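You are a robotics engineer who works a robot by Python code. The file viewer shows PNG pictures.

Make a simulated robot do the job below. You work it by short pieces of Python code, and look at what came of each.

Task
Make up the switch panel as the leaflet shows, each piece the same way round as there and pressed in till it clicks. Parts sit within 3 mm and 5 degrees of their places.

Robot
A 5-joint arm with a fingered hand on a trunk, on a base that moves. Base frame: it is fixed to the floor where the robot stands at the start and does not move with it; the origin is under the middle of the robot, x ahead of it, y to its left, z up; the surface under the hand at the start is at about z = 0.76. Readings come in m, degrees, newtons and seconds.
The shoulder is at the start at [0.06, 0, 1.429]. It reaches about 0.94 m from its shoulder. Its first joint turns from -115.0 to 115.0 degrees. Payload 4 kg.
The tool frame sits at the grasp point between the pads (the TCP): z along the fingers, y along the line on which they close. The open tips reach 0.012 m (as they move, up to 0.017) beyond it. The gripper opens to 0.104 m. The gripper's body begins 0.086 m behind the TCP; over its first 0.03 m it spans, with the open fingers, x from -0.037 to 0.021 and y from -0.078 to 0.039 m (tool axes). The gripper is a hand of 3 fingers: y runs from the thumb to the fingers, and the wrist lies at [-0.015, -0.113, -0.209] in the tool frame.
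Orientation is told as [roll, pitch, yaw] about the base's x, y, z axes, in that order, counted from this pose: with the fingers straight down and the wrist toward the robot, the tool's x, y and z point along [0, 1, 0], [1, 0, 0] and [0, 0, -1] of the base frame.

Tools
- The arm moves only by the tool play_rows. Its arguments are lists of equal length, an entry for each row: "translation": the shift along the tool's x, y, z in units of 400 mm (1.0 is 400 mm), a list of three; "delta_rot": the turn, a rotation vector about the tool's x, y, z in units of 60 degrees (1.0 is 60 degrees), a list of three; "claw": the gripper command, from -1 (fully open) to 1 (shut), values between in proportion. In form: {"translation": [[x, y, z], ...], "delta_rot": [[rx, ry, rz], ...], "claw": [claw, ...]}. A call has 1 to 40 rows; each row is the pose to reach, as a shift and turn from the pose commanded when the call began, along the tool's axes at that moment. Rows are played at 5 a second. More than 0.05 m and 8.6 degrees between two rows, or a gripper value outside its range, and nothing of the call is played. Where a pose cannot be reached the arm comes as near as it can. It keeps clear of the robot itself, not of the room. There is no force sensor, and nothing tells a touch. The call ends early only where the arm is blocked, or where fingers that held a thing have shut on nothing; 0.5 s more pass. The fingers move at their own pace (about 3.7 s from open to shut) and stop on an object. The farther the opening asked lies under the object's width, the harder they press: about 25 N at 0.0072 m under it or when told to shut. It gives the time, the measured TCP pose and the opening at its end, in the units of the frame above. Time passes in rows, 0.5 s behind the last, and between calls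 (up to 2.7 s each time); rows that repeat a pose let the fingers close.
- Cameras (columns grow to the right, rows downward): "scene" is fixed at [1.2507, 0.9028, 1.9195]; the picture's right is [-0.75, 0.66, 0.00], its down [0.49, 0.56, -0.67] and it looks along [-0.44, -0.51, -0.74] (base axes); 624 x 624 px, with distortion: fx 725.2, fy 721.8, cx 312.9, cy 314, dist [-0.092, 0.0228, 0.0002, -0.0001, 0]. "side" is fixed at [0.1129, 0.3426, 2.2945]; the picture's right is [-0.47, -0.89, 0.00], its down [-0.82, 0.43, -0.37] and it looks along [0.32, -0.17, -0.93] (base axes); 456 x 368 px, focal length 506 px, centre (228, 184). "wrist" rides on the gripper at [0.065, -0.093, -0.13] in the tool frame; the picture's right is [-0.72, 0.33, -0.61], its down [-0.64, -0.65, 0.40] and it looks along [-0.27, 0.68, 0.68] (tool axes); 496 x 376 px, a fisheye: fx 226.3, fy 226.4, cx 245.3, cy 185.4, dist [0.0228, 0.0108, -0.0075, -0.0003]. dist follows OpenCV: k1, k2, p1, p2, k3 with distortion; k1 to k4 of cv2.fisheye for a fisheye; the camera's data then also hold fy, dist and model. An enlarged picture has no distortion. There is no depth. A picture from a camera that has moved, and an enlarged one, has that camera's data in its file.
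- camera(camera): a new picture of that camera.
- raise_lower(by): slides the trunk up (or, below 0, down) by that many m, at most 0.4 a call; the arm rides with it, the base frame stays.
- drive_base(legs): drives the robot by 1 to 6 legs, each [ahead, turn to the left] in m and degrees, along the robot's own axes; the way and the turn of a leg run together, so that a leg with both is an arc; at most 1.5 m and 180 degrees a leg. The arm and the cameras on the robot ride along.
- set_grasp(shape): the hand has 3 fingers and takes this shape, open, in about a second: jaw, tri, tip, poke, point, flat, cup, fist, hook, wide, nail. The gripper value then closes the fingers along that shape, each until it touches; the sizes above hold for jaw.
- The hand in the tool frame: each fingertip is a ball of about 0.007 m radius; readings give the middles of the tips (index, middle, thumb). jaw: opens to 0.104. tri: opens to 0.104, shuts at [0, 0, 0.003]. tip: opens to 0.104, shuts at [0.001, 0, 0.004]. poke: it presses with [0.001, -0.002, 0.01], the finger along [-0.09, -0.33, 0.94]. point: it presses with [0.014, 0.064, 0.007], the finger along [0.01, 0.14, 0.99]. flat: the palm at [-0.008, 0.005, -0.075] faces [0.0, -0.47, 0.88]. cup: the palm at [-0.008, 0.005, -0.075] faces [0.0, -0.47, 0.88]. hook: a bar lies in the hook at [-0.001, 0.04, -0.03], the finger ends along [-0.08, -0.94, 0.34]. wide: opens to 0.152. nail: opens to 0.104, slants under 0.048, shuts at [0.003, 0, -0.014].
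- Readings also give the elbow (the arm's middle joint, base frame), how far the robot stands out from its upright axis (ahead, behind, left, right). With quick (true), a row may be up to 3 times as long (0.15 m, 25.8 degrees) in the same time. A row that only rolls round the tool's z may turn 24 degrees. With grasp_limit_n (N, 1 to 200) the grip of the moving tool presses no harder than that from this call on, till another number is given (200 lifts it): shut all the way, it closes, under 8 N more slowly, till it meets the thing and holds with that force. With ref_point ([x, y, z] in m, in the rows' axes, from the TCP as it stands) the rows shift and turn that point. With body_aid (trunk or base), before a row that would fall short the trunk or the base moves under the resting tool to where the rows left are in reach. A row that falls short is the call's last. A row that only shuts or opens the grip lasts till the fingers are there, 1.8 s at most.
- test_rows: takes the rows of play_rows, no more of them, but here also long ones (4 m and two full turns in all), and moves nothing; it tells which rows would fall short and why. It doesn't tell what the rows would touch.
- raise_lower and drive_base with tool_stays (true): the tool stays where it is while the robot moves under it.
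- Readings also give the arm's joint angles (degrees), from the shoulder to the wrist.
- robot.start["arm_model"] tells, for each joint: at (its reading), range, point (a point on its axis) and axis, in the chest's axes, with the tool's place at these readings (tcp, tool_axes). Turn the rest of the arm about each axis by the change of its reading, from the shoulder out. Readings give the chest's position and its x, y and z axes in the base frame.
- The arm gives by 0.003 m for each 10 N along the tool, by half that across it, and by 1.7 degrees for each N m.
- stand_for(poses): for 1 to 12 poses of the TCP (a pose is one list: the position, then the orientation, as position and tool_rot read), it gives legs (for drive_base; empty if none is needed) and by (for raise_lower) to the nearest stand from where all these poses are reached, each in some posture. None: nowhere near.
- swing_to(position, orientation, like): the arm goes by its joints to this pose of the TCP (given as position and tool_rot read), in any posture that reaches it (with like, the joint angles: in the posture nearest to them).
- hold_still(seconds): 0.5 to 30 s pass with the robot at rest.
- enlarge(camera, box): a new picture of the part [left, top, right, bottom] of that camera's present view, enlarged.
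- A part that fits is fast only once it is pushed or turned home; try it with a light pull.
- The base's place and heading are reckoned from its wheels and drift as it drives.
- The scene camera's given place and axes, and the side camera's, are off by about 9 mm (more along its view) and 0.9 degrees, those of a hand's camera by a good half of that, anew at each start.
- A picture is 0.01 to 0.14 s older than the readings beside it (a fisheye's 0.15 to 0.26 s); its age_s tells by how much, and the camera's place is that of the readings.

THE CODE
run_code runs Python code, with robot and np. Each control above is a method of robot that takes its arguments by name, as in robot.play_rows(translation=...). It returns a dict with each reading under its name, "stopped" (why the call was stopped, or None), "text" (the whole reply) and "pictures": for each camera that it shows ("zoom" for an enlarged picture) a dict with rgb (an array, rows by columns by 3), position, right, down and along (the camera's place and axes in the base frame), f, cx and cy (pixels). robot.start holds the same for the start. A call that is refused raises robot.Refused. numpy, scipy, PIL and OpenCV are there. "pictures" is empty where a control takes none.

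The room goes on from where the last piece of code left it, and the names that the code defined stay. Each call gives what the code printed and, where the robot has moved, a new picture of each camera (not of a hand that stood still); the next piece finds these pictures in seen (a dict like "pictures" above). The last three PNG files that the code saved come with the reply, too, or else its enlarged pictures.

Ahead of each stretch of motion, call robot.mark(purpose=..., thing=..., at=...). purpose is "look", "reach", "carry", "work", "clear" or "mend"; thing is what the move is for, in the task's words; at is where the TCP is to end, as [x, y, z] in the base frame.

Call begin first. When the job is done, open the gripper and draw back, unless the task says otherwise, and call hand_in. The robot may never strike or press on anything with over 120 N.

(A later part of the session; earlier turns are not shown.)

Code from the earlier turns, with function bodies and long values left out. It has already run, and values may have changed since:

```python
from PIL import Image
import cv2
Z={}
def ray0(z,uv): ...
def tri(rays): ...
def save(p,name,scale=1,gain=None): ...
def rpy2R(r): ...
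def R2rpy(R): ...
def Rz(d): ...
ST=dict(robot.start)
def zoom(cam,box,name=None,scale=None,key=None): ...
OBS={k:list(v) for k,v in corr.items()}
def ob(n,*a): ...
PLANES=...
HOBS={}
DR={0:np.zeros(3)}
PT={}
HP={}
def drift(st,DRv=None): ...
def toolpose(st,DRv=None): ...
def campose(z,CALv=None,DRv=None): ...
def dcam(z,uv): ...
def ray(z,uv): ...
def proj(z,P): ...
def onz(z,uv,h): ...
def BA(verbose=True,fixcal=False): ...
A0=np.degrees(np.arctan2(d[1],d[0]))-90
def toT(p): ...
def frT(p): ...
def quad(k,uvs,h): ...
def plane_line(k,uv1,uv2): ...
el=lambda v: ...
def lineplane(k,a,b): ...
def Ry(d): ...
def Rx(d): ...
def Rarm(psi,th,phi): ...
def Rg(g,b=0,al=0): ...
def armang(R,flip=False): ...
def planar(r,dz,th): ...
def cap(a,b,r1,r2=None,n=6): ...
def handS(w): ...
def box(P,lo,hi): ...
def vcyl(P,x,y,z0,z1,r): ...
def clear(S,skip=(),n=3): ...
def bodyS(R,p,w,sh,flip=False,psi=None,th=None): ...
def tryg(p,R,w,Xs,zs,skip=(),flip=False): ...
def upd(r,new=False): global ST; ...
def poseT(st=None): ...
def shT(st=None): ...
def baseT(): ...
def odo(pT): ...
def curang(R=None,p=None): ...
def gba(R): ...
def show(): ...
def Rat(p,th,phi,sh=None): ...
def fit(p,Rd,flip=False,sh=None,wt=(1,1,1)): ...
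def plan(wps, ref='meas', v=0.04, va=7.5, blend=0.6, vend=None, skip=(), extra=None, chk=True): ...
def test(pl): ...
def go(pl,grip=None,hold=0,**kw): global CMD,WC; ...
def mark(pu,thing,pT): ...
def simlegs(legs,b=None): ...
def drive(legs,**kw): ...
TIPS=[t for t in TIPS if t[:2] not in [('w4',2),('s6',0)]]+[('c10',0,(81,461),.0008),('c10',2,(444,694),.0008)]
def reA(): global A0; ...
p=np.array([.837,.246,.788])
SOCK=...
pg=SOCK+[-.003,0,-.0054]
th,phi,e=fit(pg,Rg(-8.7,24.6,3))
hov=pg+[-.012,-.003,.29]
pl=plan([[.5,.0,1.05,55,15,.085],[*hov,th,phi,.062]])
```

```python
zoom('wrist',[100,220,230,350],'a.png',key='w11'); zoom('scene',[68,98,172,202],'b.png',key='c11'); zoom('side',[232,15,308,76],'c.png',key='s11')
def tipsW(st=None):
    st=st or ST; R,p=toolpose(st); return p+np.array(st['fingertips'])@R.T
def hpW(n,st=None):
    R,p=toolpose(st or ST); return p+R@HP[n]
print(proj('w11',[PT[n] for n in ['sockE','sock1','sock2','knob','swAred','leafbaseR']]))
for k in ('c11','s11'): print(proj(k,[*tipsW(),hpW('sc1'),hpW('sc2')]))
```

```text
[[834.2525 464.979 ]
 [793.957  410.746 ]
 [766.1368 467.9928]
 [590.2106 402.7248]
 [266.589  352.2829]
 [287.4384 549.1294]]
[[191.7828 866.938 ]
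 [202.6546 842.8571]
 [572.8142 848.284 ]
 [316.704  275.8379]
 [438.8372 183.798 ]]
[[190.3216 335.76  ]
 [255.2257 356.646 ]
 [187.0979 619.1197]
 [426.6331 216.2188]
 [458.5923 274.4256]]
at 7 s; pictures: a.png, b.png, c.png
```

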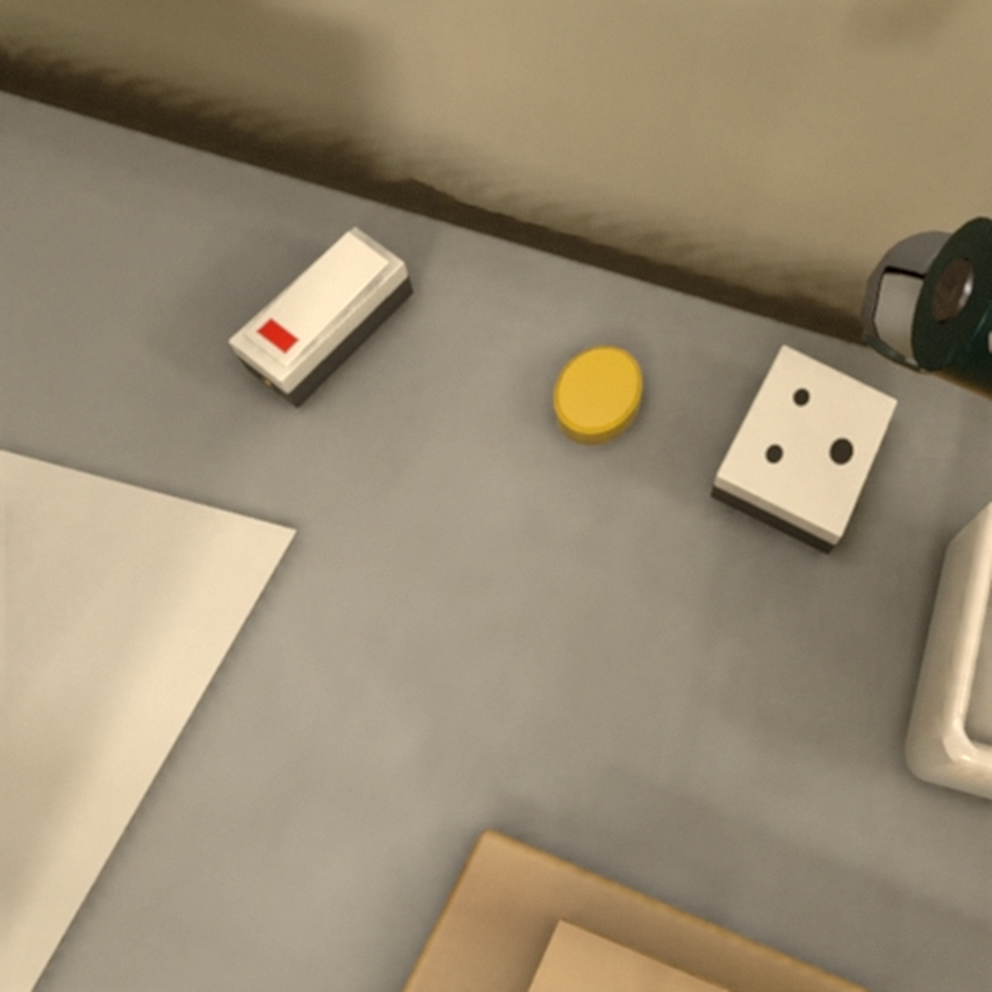

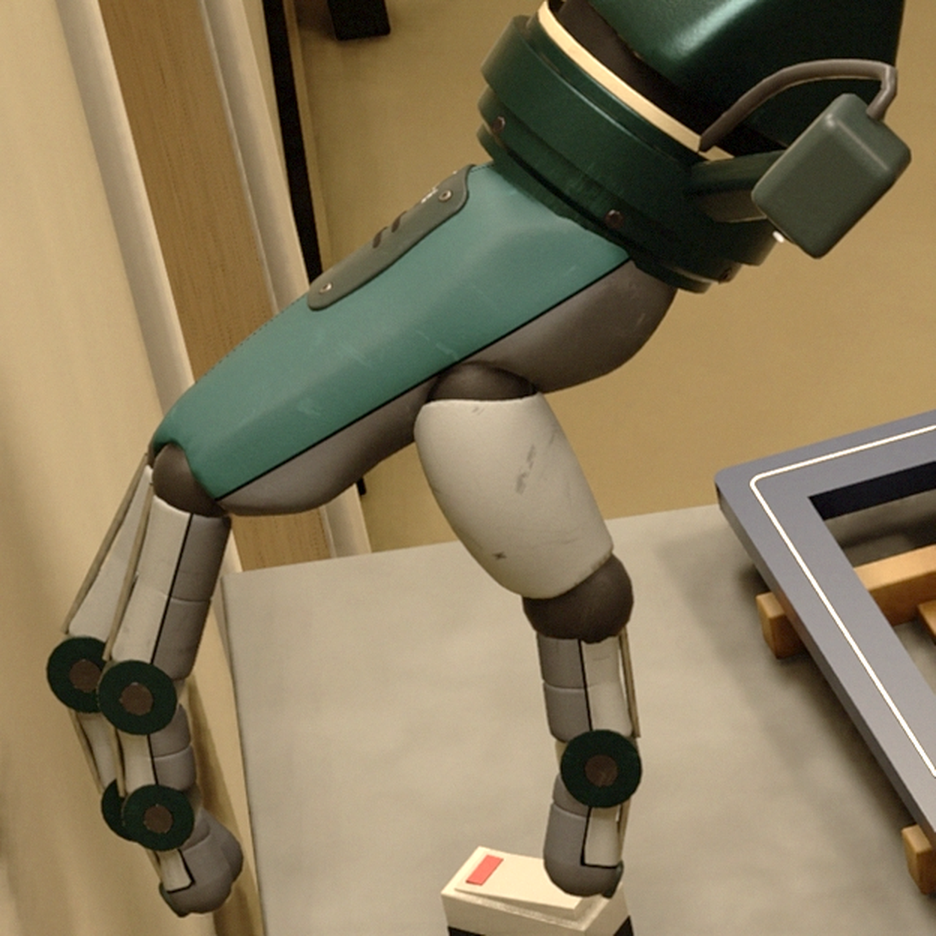

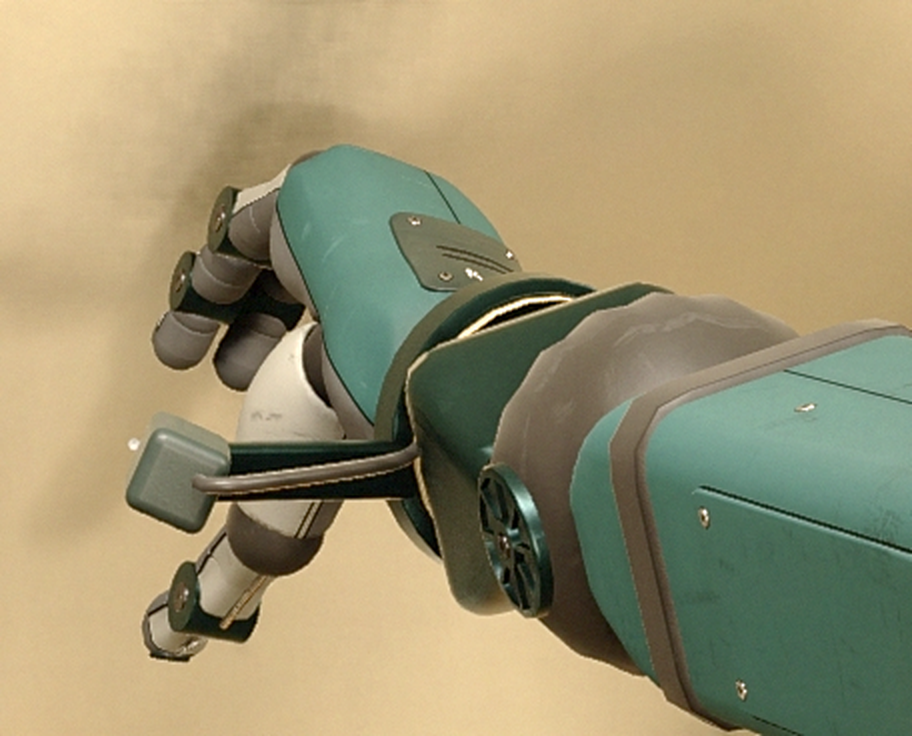

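```python
ob('sockE','w11',(841,451)); ob('sock1','w11',(801,397)); ob('sock2','w11',(774,454)); ob('knob','w11',(599,388)); ob('swAred','w11',(278,335)); ob('leafbaseR','w11',(297,529))
ob('swA1','w11',(229,343),'c1',(516,742)); ob('swA2','w11',(280,384),'c1',(532,665)); ob('swA3','w11',(406,264),'c1',(331,658)); ob('swA4','w11',(356,226),'c1',(313,735))
PLANES[2]+=['swA1','swA2','swA3','swA4']
HOBS['sc1']+=[('c11',(325,287)),('s11',(414,221))]; HOBS['sc2']+=[('c11',(446,195)),('s11',(446,276))]
HOBS['led']=[('c11',(778,237)),('s11',(134,444)),('c10',(747,539)),('t4',(737,592))]; HP['led']=np.array([.072,-.096,-.128])
TIPS+=[('c11',0,(198,879),.0008),('c11',2,(580,861),.0008),('s11',0,(180,341),.0008),('s11',1,(243,361),.0008),('s11',2,(173,625),.001)]
BA(); reA(); print(A0,DR,HP,[(n,toT(PT[n])) for n in ['slotFL','slotNR','sockE','leafTR','tabNR','stem1','knob']]); show()
n1,c1=lineplane('t8',(912,28),(617,455));n2,c2=lineplane('t7',(103,0),(290,725))
print('wall',toT(np.linalg.solve([n1,n2,[0,0,1]],[c1,c2,.9])),toT(onz('t7',(421,645),0)),toT(onz('t8',(700,668),0)))
def ontoolx(k,uv,x):
    R,p=toolpose(Z[k]['st']); o,d=ray(k,uv); o=(o-p)@R; d=d@R; return o+d*(x-o[0])/d[0]
print([ontoolx('c11',uv,x) for uv,x in [((86,675),-.002),((47,675),-.002),((137,697),.018),((157,818),.016),((130,808),-.002),((600,768),.01),((578,597),.003)]])
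```

```text
rms mm 0.7278375393141959 [('swA4', 'w11', np.float64(1.2)), ('boardNR', 'w2', np.float64(0.9)), ('leafbaseR', 'w11', np.float64(0.9)), ('leafbaseR', 'w3', np.float64(1.4)), ('lamp2', 'c3', np.float64(0.5)), ('swA1', 'w11', np.float64(0.8))]
tips [np.float64(0.4), np.float64(0.8), np.float64(0.9), np.float64(0.1), np.float64(1.4), np.float64(0.3), np.float64(1.5), np.float64(1.2), np.float64(1.1), np.float64(0.6), np.float64(1.0), np.float64(1.5), ('sc1', 'c7', np.float64(0.2)), ('sc1', 's6', np.float64(0.5)), ('sc1', 'c10', np.float64(0.3)), ('sc1', 'c11', np.float64(0.6)), ('sc1', 's11', np.float64(0.3)), ('sc2', 'c7', np.float64(0.1)), ('sc2', 't5', np.float64(0.9)), ('sc2', 'c10', np.float64(0.4)), ('sc2', 'c11', np.float64(0.7)), ('sc2', 's11', np.float64(0.5)), ('led', 'c11', np.float64(0.3)), ('led', 's11', np.float64(0.4)), ('led', 'c10', np.float64(0.5)), ('led', 't4', np.float64(0.1))]
{'scene': array([-0.0063, -0.0076,  0.0027, -1.1112,  0.3379, -1.1757]), 'side': array([-0.0039,  0.009 ,  0.0039, -0.0619,  0.5801,  0.1239]), 'wrist': array([-0.0035,  0.0006,  0.002 , -0.5061,  0.5915,  0.1388])}
-25.002337463772733 {0: array([0., 0., 0.]), 1: array([-0.0001, -0.001 ,  0.4602])} {'sc1': array([ 0.0046, -0.0003, -0.1157]), 'sc2': array([ 0.0046, -0.0257, -0.1336]), 'led': array([ 0.0757, -0.095 , -0.136 ])} [('slotFL', array([0.516 , 0.834 , 0.8075])), ('slotNR', array([0.4708, 0.6534, 0.8078])), ('sockE', array([0.8385, 0.2354, 0.7908])), ('leafTR', array([0.7402, 0.3903, 1.0236])), ('tabNR', array([ 0.3045, -0.2976,  0.7582])), ('stem1', array([0.697 , 0.2429, 0.9261])), ('knob', array([0.8408, 0.3206, 0.7745]))]
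t 7.2 stop None p [0.8223 0.2457 1.0742] g,b,al [-8.44 24.3   2.8 ] w 0.0636 q [-50.2, 75.2, 0.0, 60.3, 0.0, -1.3, 35.1] base [  0.0567  -0.0046 -31.2374] sh [ 0.1081 -0.0357  1.4293]
wall [ 0.898  -0.4405  0.9   ] [ 0.8941 -1.419   0.    ] [ 0.9093 -0.6627  0.    ]
[array([-0.002 ,  0.0573, -0.0366]), array([-0.002 ,  0.0651, -0.0368]), array([ 0.018 ,  0.0442, -0.0365]), array([ 0.016 ,  0.0436, -0.011 ]), array([-0.002 ,  0.0519, -0.0087]), array([ 0.01  , -0.0454, -0.0177]), array([ 0.003 , -0.0434, -0.0517])]
at 7 s; pictures: none, as the robot has not moved
```

```python
mark('reach','socket module',pg); r=upd(robot.raise_lower(by=-.245))
def zat(cam,PTT,size,name,key,scale=None):
    # enlarged view centred on a table-frame point
    z=dict(robot.camera(camera=cam)['pictures'][cam]); z['cam']=cam; z['st']=ST; R,p=campose(z); q=(frT(PTT)-p)@R
    K=np.array([[z['f'],0,z['cx']],[0,z.get('fy',z['f']),z['cy']],[0,0,1.]])
    if cam=='wrist': uv=cv2.fisheye.projectPoints(q.reshape(1,1,3),np.zeros(3),np.zeros(3),K,np.array(z['dist'],float))[0].ravel()
    else: uv=cv2.projectPoints(q.reshape(1,3),np.zeros(3),np.zeros(3),K,np.array(z.get('dist',np.zeros(5)),float))[0].ravel()
    H,W=z['rgb'].shape[:2]; w=size/2; h=w*(368/456 if cam=='side' else 1); u=np.clip(uv[0],w,W-w); v=np.clip(uv[1],h,H-h)
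    return zoom(cam,[u-w,v-h,u+w,v+h],name,key=key,scale=scale)
c=SOCK+[0,0,.03]
zat('wrist',c,170,'a.png','w12'); zat('scene',c+[-.02,-.02,.06],120,'b.png','c12'); zat('side',c+[0,0,.03],76,'c.png','s12')
print(proj('w12',[PT[n] for n in ['sockE','sock1','sock2','knob']]))
for k in ('c12','s12','w12'): print(proj(k,[*tipsW(),hpW('sc1'),hpW('sc2'),hpW('led')]))
```

```text
t 10.9 stop None p [0.8215 0.248  0.8297] g,b,al [-8.24 24.4   3.  ] w 0.0636 q [-50.3, 75.5, 0.0, 60.1, 0.0, -1.5, 35.1] base [  0.0567  -0.0046 -31.2374] sh [ 0.1081 -0.0343  1.1861]
[[499.4023 584.0957]
 [417.4598 497.4574]
 [377.4929 578.1617]
 [ 41.6421 478.9737]]
[[366.0947 691.9633]
 [371.7629 666.0882]
 [657.5656 668.5818]
 [468.0742 257.7952]
 [561.4235 188.8669]
 [822.3824 254.254 ]]
[[432.5229 348.2767]
 [488.7737 364.0002]
 [431.5926 600.2152]
 [630.8585 285.9807]
 [656.7225 343.8575]
 [389.1685 507.3756]]
[[ 504.6835  334.7652]
 [ 579.2129  395.9054]
 [ 353.1164  783.1708]
 [1359.0245   76.8315]
 [1855.7713  151.3213]
 [ 788.1131 1201.9697]]
at 11 s; pictures: scene, wrist, side, a.png, b.png, c.png
```

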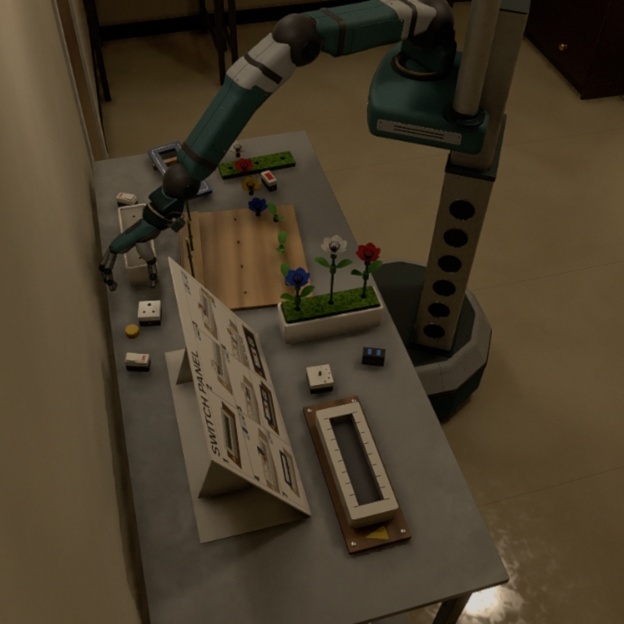

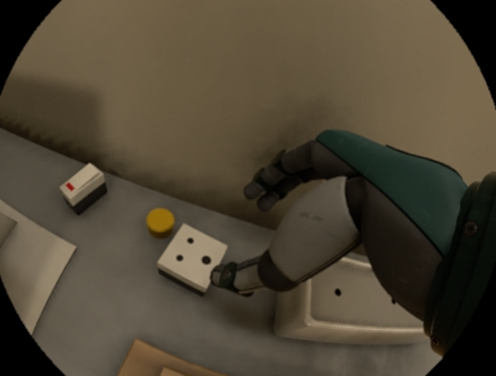

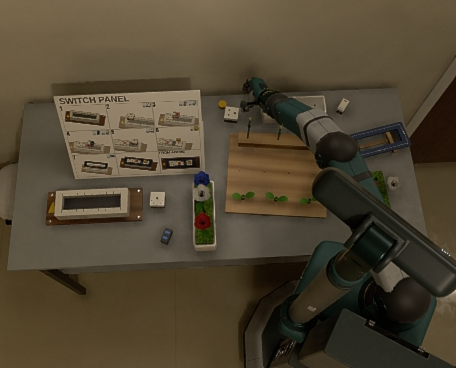

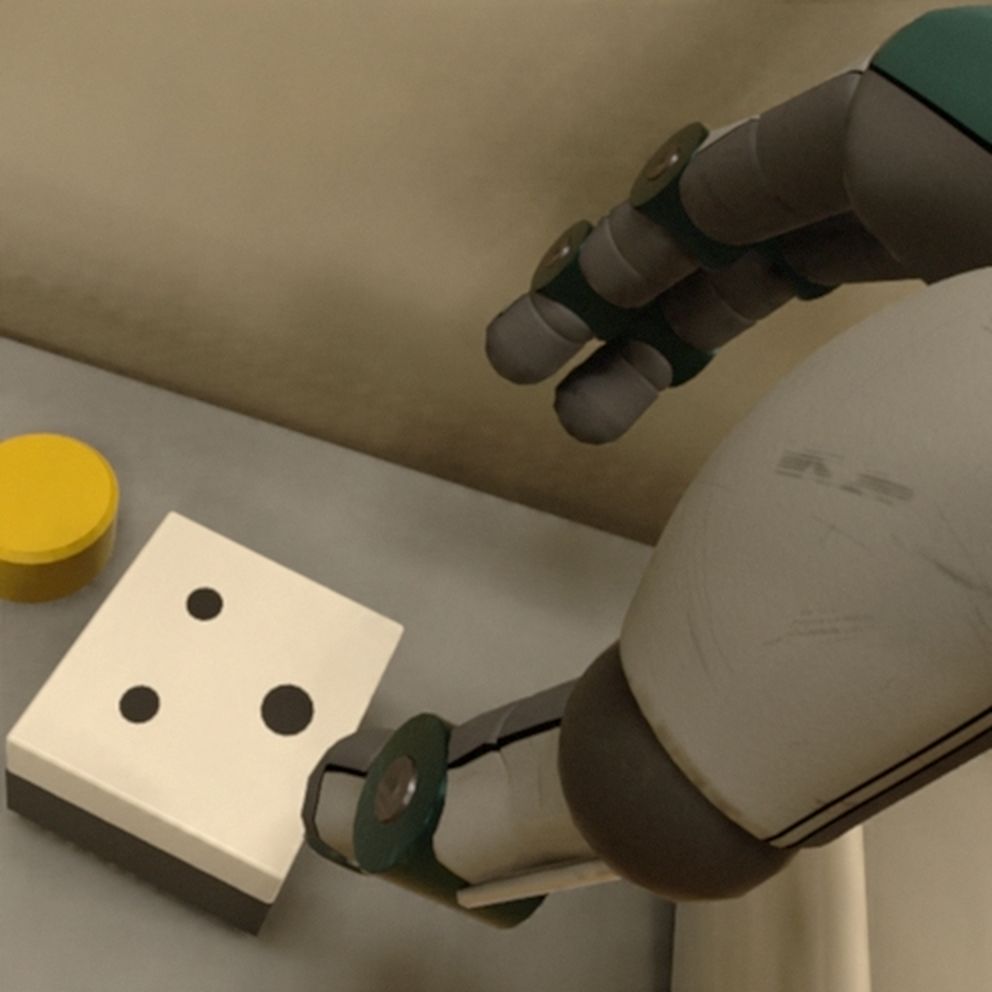

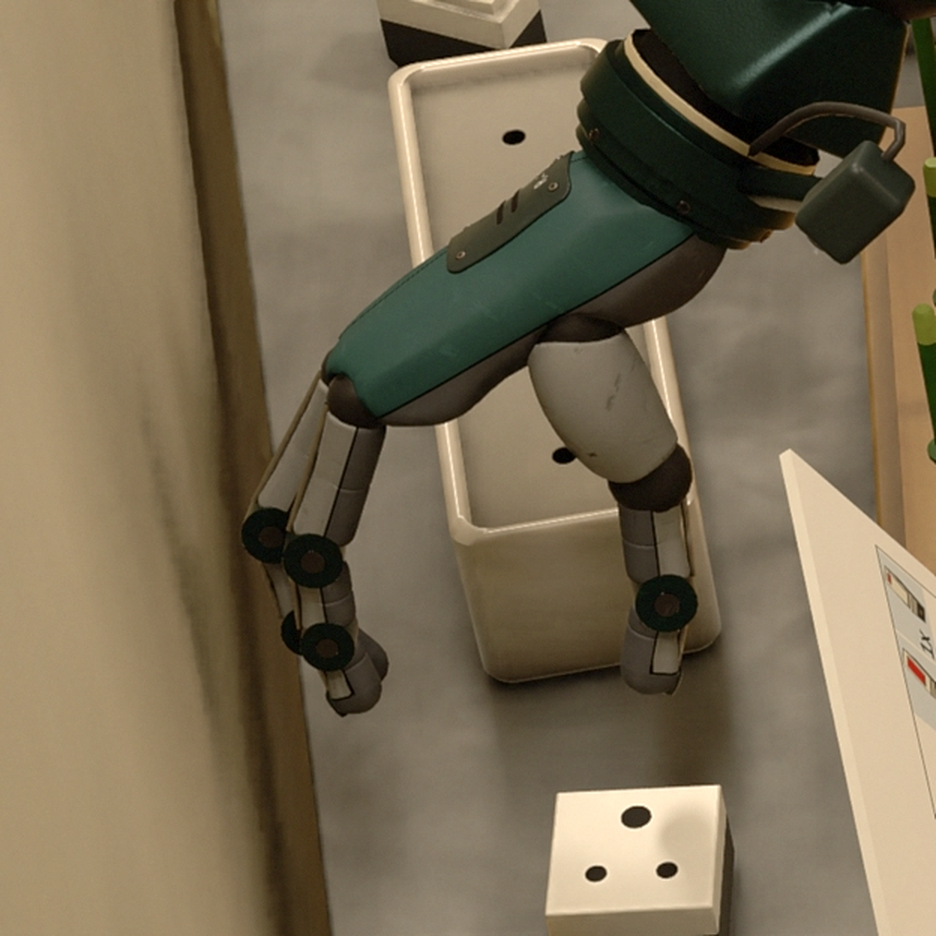

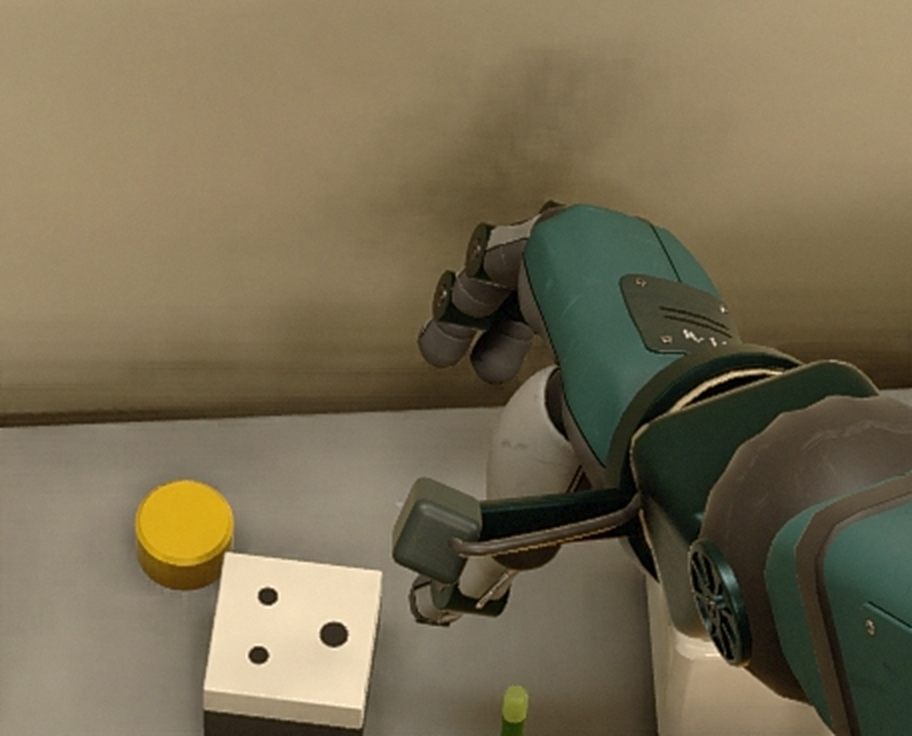

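```python
HOBS['sc1']+=[('c12',(460,255)),('s12',(641,282))]; HOBS['sc2']+=[('c12',(553,186)),('s12',(666,340))]
TIPS+=[('w12',0,(524,345),.0004),('w12',1,(596,403),.0004),('s12',0,(442,344),.0008),('s12',1,(496,359),.0008),('c12',0,(355,688),.0008),('c12',2,(650,665),.0008)]
ob('knob','w12',(42,493)); ob('sockEb','w12',(287,709),'c12',(636,817),'s12',(334,634)); ob('sock1b','w12',(204,603),'c12',(596,873),'s12',(267,596)); ob('sock2b','w12',(139,704),'c12',(667,870),'s12',(259,655))
PLANES[2]+=['sockEb','sock1b','sock2b']
BA(); reA(); print(A0,DR,HP,[(n,toT(PT[n])) for n in ['slotFL','slotNR','sockEb','leafTR','tabNR','stem1','stem2','stem3','knob']]); show()
h=PT['sockEb'][2]
q1=quad('s12',[(226,551),(382,572),(363,711),(204,690)],h);q2=quad('c12',[(546,913),(557,792),(721,785),(716,906)],h);q3=quad('w12',[(172,511),(404,627),(279,881),(6,740)],h)
a=np.abs(seen['scene']['rgb'].astype(int)-robot.start['pictures']['scene']['rgb'].astype(int)); Image.fromarray(np.clip(a*3,0,255).astype('uint8')).save('a.png')
```

```text
rms mm 1.9018917740333137 [('sockEb', 'w12', np.float64(9.9)), ('sock2b', 'w12', np.float64(9.6)), ('sock1b', 'w12', np.float64(9.9)), ('sock2b', 's12', np.float64(6.9)), ('sockEb', 's12', np.float64(6.8)), ('sock1b', 's12', np.float64(6.8))]
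tips [np.float64(0.5), np.float64(0.4), np.float64(1.6), np.float64(2.4), np.float64(1.7), np.float64(0.4), np.float64(1.9), np.float64(1.6), np.float64(1.5), np.float64(1.2), np.float64(1.6), np.float64(2.2), np.float64(1.8), np.float64(1.3), np.float64(2.7), np.float64(2.4), np.float64(3.4), np.float64(2.5), ('sc1', 'c7', np.float64(0.2)), ('sc1', 's6', np.float64(0.8)), ('sc1', 'c10', np.float64(1.2)), ('sc1', 'c11', np.float64(0.9)), ('sc1', 's11', np.float64(0.5)), ('sc1', 'c12', np.float64(1.9)), ('sc1', 's12', np.float64(2.4)), ('sc2', 'c7', np.float64(0.3)), ('sc2', 't5', np.float64(1.1)), ('sc2', 'c10', np.float64(1.2)), ('sc2', 'c11', np.float64(1.1)), ('sc2', 's11', np.float64(0.3)), ('sc2', 'c12', np.float64(2.0)), ('sc2', 's12', np.float64(2.2)), ('led', 'c11', np.float64(0.7)), ('led', 's11', np.float64(0.4)), ('led', 'c10', np.float64(0.8)), ('led', 't4', np.float64(0.2))]
{'scene': array([-0.009 , -0.0084,  0.0026, -1.1358,  0.4446, -1.0884]), 'side': array([-0.0048,  0.0096,  0.0042, -0.0437,  0.6061,  0.2537]), 'wrist': array([-0.0079,  0.0011,  0.0003, -0.3449,  1.0796,  0.1141])}
-25.144589683932665 {0: array([0., 0., 0.]), 1: array([-0.0012, -0.0007,  0.3916])} {'sc1': array([ 0.0054,  0.0001, -0.1163]), 'sc2': array([ 0.0054, -0.0253, -0.1342]), 'led': array([ 0.0766, -0.095 , -0.1362])} [('slotFL', array([0.5148, 0.8352, 0.808 ])), ('slotNR', array([0.4696, 0.6546, 0.8083])), ('sockEb', array([0.7974, 0.2776, 0.7911])), ('leafTR', array([0.7391, 0.3928, 1.0253])), ('tabNR', array([ 0.3035, -0.296 ,  0.7584])), ('stem1', array([0.6959, 0.2444, 0.9264])), ('stem2', array([0.6813, 0.1473, 0.8915])), ('stem3', array([0.6746, 0.0445, 0.9621])), ('knob', array([0.8389, 0.3227, 0.7754]))]
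t 10.9 stop None p [0.82   0.2489 0.8297] g,b,al [-8.16 24.4   3.  ] w 0.0636 q [-50.3, 75.5, 0.0, 60.1, 0.0, -1.5, 35.1] base [  0.0555  -0.0047 -31.1638] sh [ 0.1069 -0.0343  1.1861]
s12 c [0.7931 0.2935 0.7911] e1 0.0447 -101.4 e2 0.0448 169.4
c12 c [0.7971 0.2895 0.7911] e1 0.0442 -99.8 e2 0.045 168.7
w12 c [0.8037 0.2798 0.7911] e1 0.0443 -100.4 e2 0.0449 169.3
at 11 s; pictures: a.png
```

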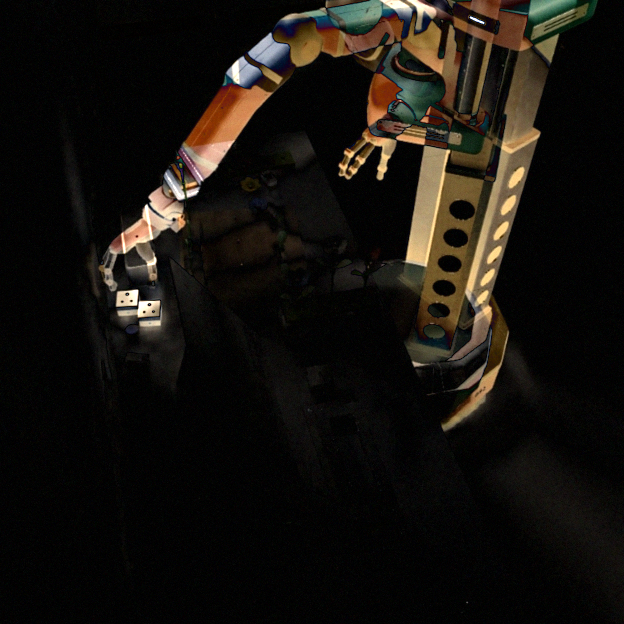

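```python
for n in ['sockEb','sock1b','sock2b']: OBS.pop(n); PT.pop(n)
OBS['knob']=[o for o in OBS['knob'] if o[0]!='w12']
for n in HOBS: HOBS[n]=[o for o in HOBS[n] if o[0] not in('c12','s12')]
TIPS=[t for t in TIPS if t[0] not in('c12','s12')]
BA(); reA()
r=robot.camera(camera='wrist'); print(r['text'],[k for k in r], r['pictures']['wrist']['position'],Z['w12']['position'])
c=np.array([.8,.29,.81])
zat('wrist',c,170,'a.png','w13'); zat('scene',c+[.01,-.04,.06],130,'b.png','c13'); zat('side',c+[0,-.03,.03],76,'c.png','s13')
print(proj('w13',[PT[n] for n in ['knob']]))
for k in ('c13','s13','w13'): print(proj(k,[*tipsW(),hpW('sc1'),hpW('sc2'),hpW('led')]))
```

```text
rms mm 0.7446111448978242 [('swA4', 'w11', np.float64(1.3)), ('leafbaseR', 'w11', np.float64(1.0)), ('swA1', 'w11', np.float64(1.0)), ('leafbaseR', 'w3', np.float64(1.4)), ('swAred', 'w11', np.float64(0.9)), ('lamp2', 'c3', np.float64(0.5))]
tips [np.float64(0.1), np.float64(0.5), np.float64(1.1), np.float64(1.2), np.float64(0.3), np.float64(0.1), np.float64(1.5), np.float64(1.5), np.float64(1.4), np.float64(1.0), np.float64(1.4), np.float64(1.9), np.float64(2.4), np.float64(2.0), ('sc1', 'c7', np.float64(0.2)), ('sc1', 's6', np.float64(0.5)), ('sc1', 'c10', np.float64(0.4)), ('sc1', 'c11', np.float64(0.7)), ('sc1', 's11', np.float64(0.2)), ('sc2', 'c7', np.float64(0.1)), ('sc2', 't5', np.float64(0.9)), ('sc2', 'c10', np.float64(0.4)), ('sc2', 'c11', np.float64(0.8)), ('sc2', 's11', np.float64(0.4)), ('led', 'c11', np.float64(0.4)), ('led', 's11', np.float64(0.3)), ('led', 'c10', np.float64(0.6)), ('led', 't4', np.float64(0.1))]
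{'scene': array([-0.0064, -0.0076,  0.0024, -1.1172,  0.3465, -1.1539]), 'side': array([-0.0039,  0.01  ,  0.0042, -0.0264,  0.5644,  0.1401]), 'wrist': array([-0.0048, -0.0002,  0.0019, -0.5174,  0.692 ,  0.0976])}
taken ['stopped', 'text', 'taken', 'pictures'] [ 0.768  -0.0692  0.9703] [ 0.768  -0.0692  0.9703]
[520.0551 266.2567]
[[323.8008 597.087 ]
 [329.0335 573.148 ]
 [593.4803 575.4174]
 [417.7073 195.888 ]
 [504.1019 132.0889]
 [745.6399 192.6293]]
[[475.2435 199.0504]
 [531.5672 214.797 ]
 [474.3079 451.2485]
 [672.0946 135.7015]
 [697.9573 193.6049]
 [430.0792 357.2909]]
[[ 912.7277  148.3257]
 [ 975.2771  199.7429]
 [ 787.2199  527.2368]
 [1635.9366  -67.252 ]
 [2058.3598   -1.6012]
 [1052.917   832.1674]]
at 11 s; pictures: a.png, b.png, c.png
```

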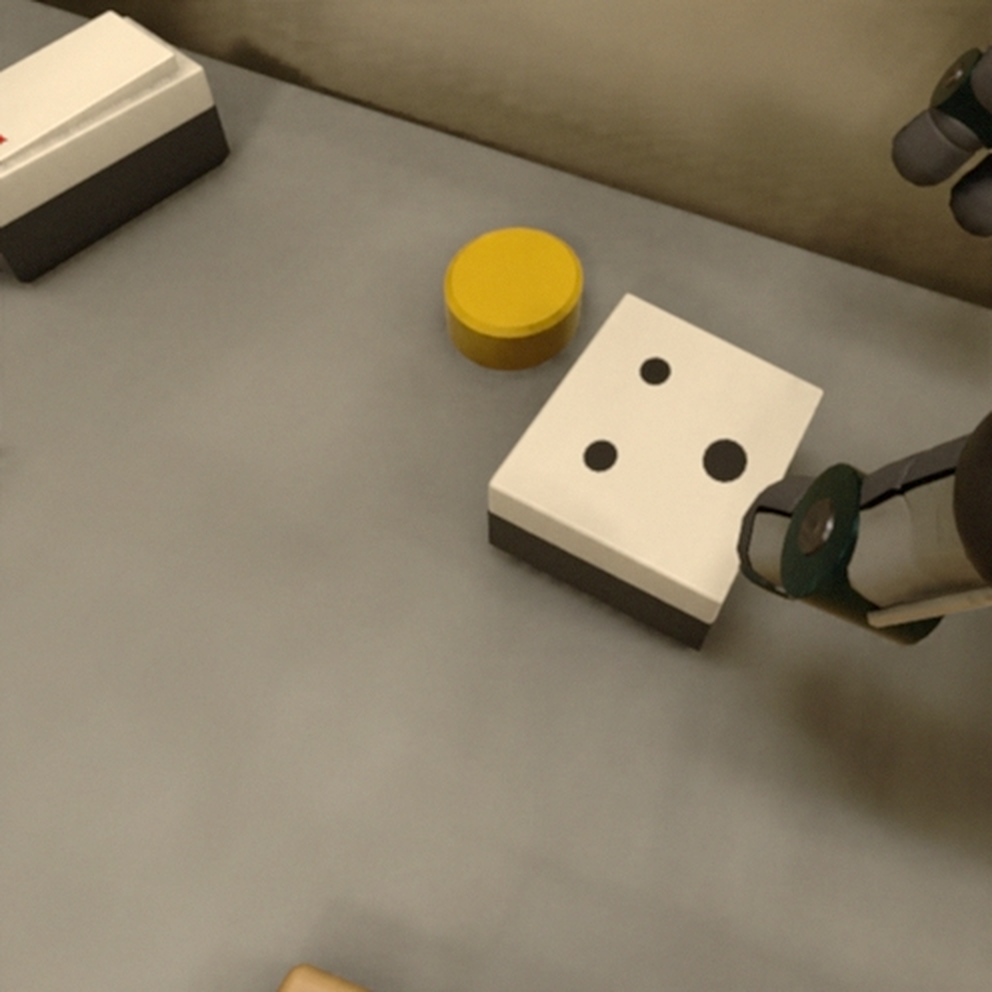

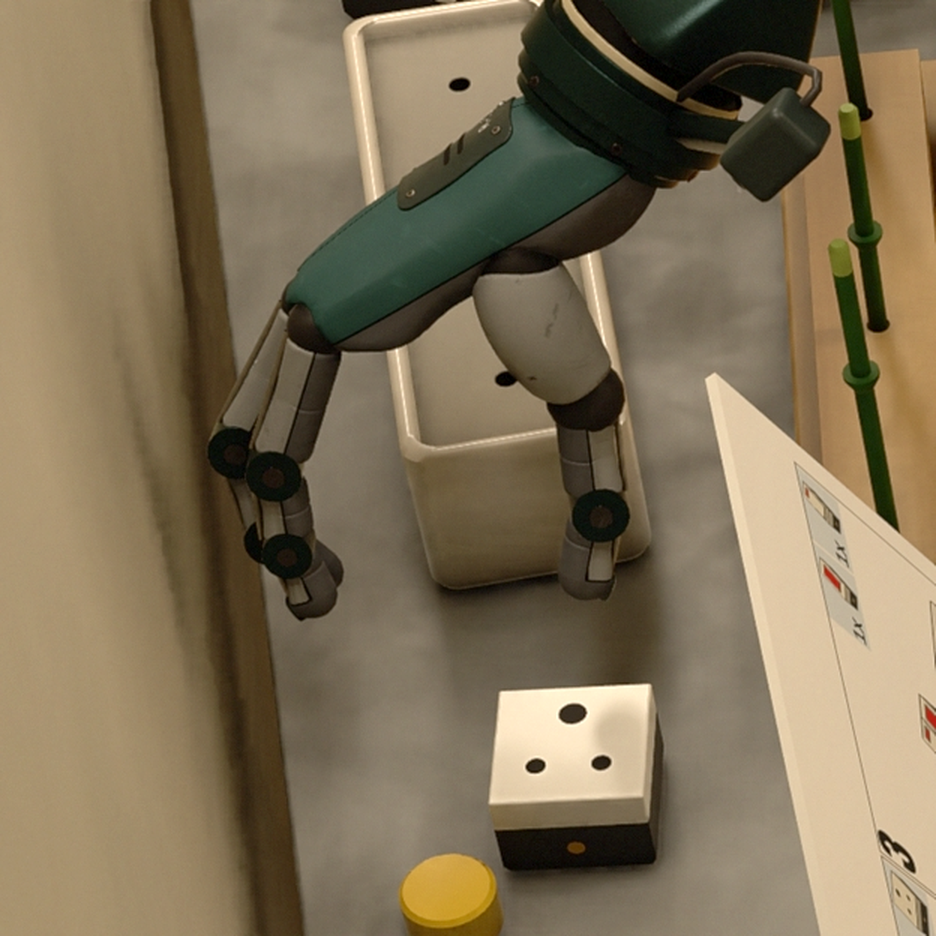

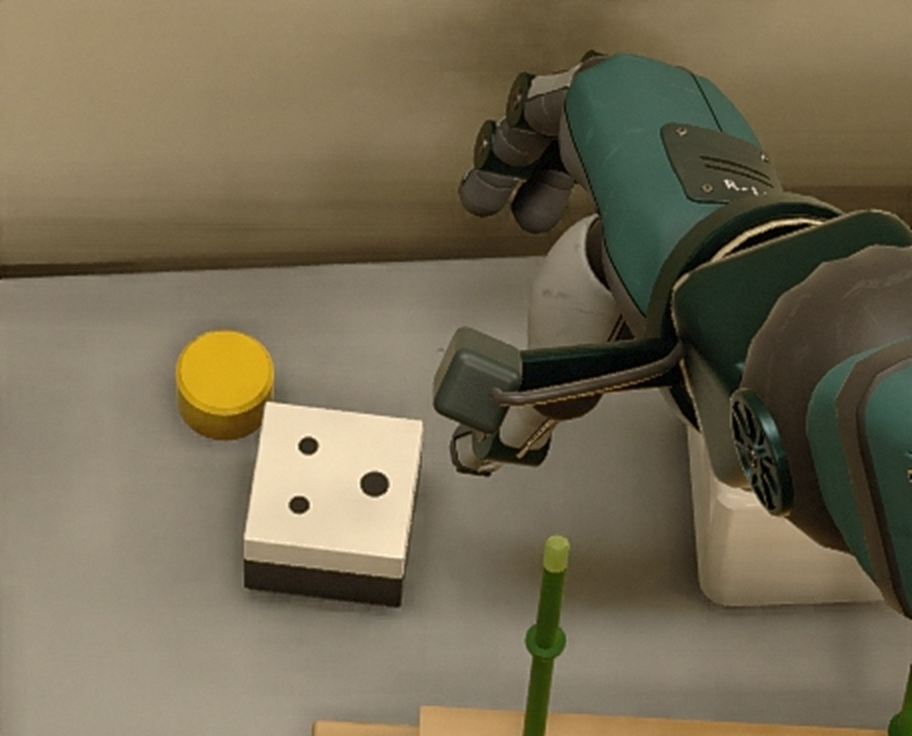

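```python
r=upd(robot.hold_still(seconds=1.0)); print(ST['fingertips'])
c=np.array([.795,.295,.81])
zat('wrist',c+[0,-.02,0],190,'a.png','w13'); zat('scene',c+[.01,-.04,.06],130,'b.png','c13'); zat('side',c+[0,-.03,.03],76,'c.png','s13')
print(proj('w13',[PT[n] for n in ['knob']]))
for k in ('c13','s13','w13'): print(proj(k,[*tipsW(),hpW('sc1'),hpW('sc2')]))
```

```text
t 11.9 stop None p [0.8209 0.2483 0.8295] g,b,al [-8.33 24.5   3.  ] w 0.0636 q [-50.3, 75.5, 0.0, 60.1, 0.0, -1.5, 35.1] base [  0.0562  -0.0045 -31.2303] sh [ 0.1076 -0.0341  1.186 ]
[[0.0064, 0.0374, 0.0044], [-0.0109, 0.0376, 0.0038], [0.0001, -0.0393, 0.0037]]
[452.2512 216.5241]
[[304.7227 587.9604]
 [310.0647 564.0909]
 [574.5656 566.6352]
 [399.0527 186.5122]
 [485.5316 122.7617]]
[[492.2478 182.5922]
 [548.5153 198.4677]
 [490.8144 434.7772]
 [689.4869 119.777 ]
 [715.2803 177.7482]]
[[ 790.6092  115.4302]
 [ 844.3545  159.8264]
 [ 681.9008  441.4786]
 [1414.1288  -68.673 ]
 [1778.1075  -11.2403]]
at 12 s; pictures: scene, wrist, side, a.png, b.png, c.png
```

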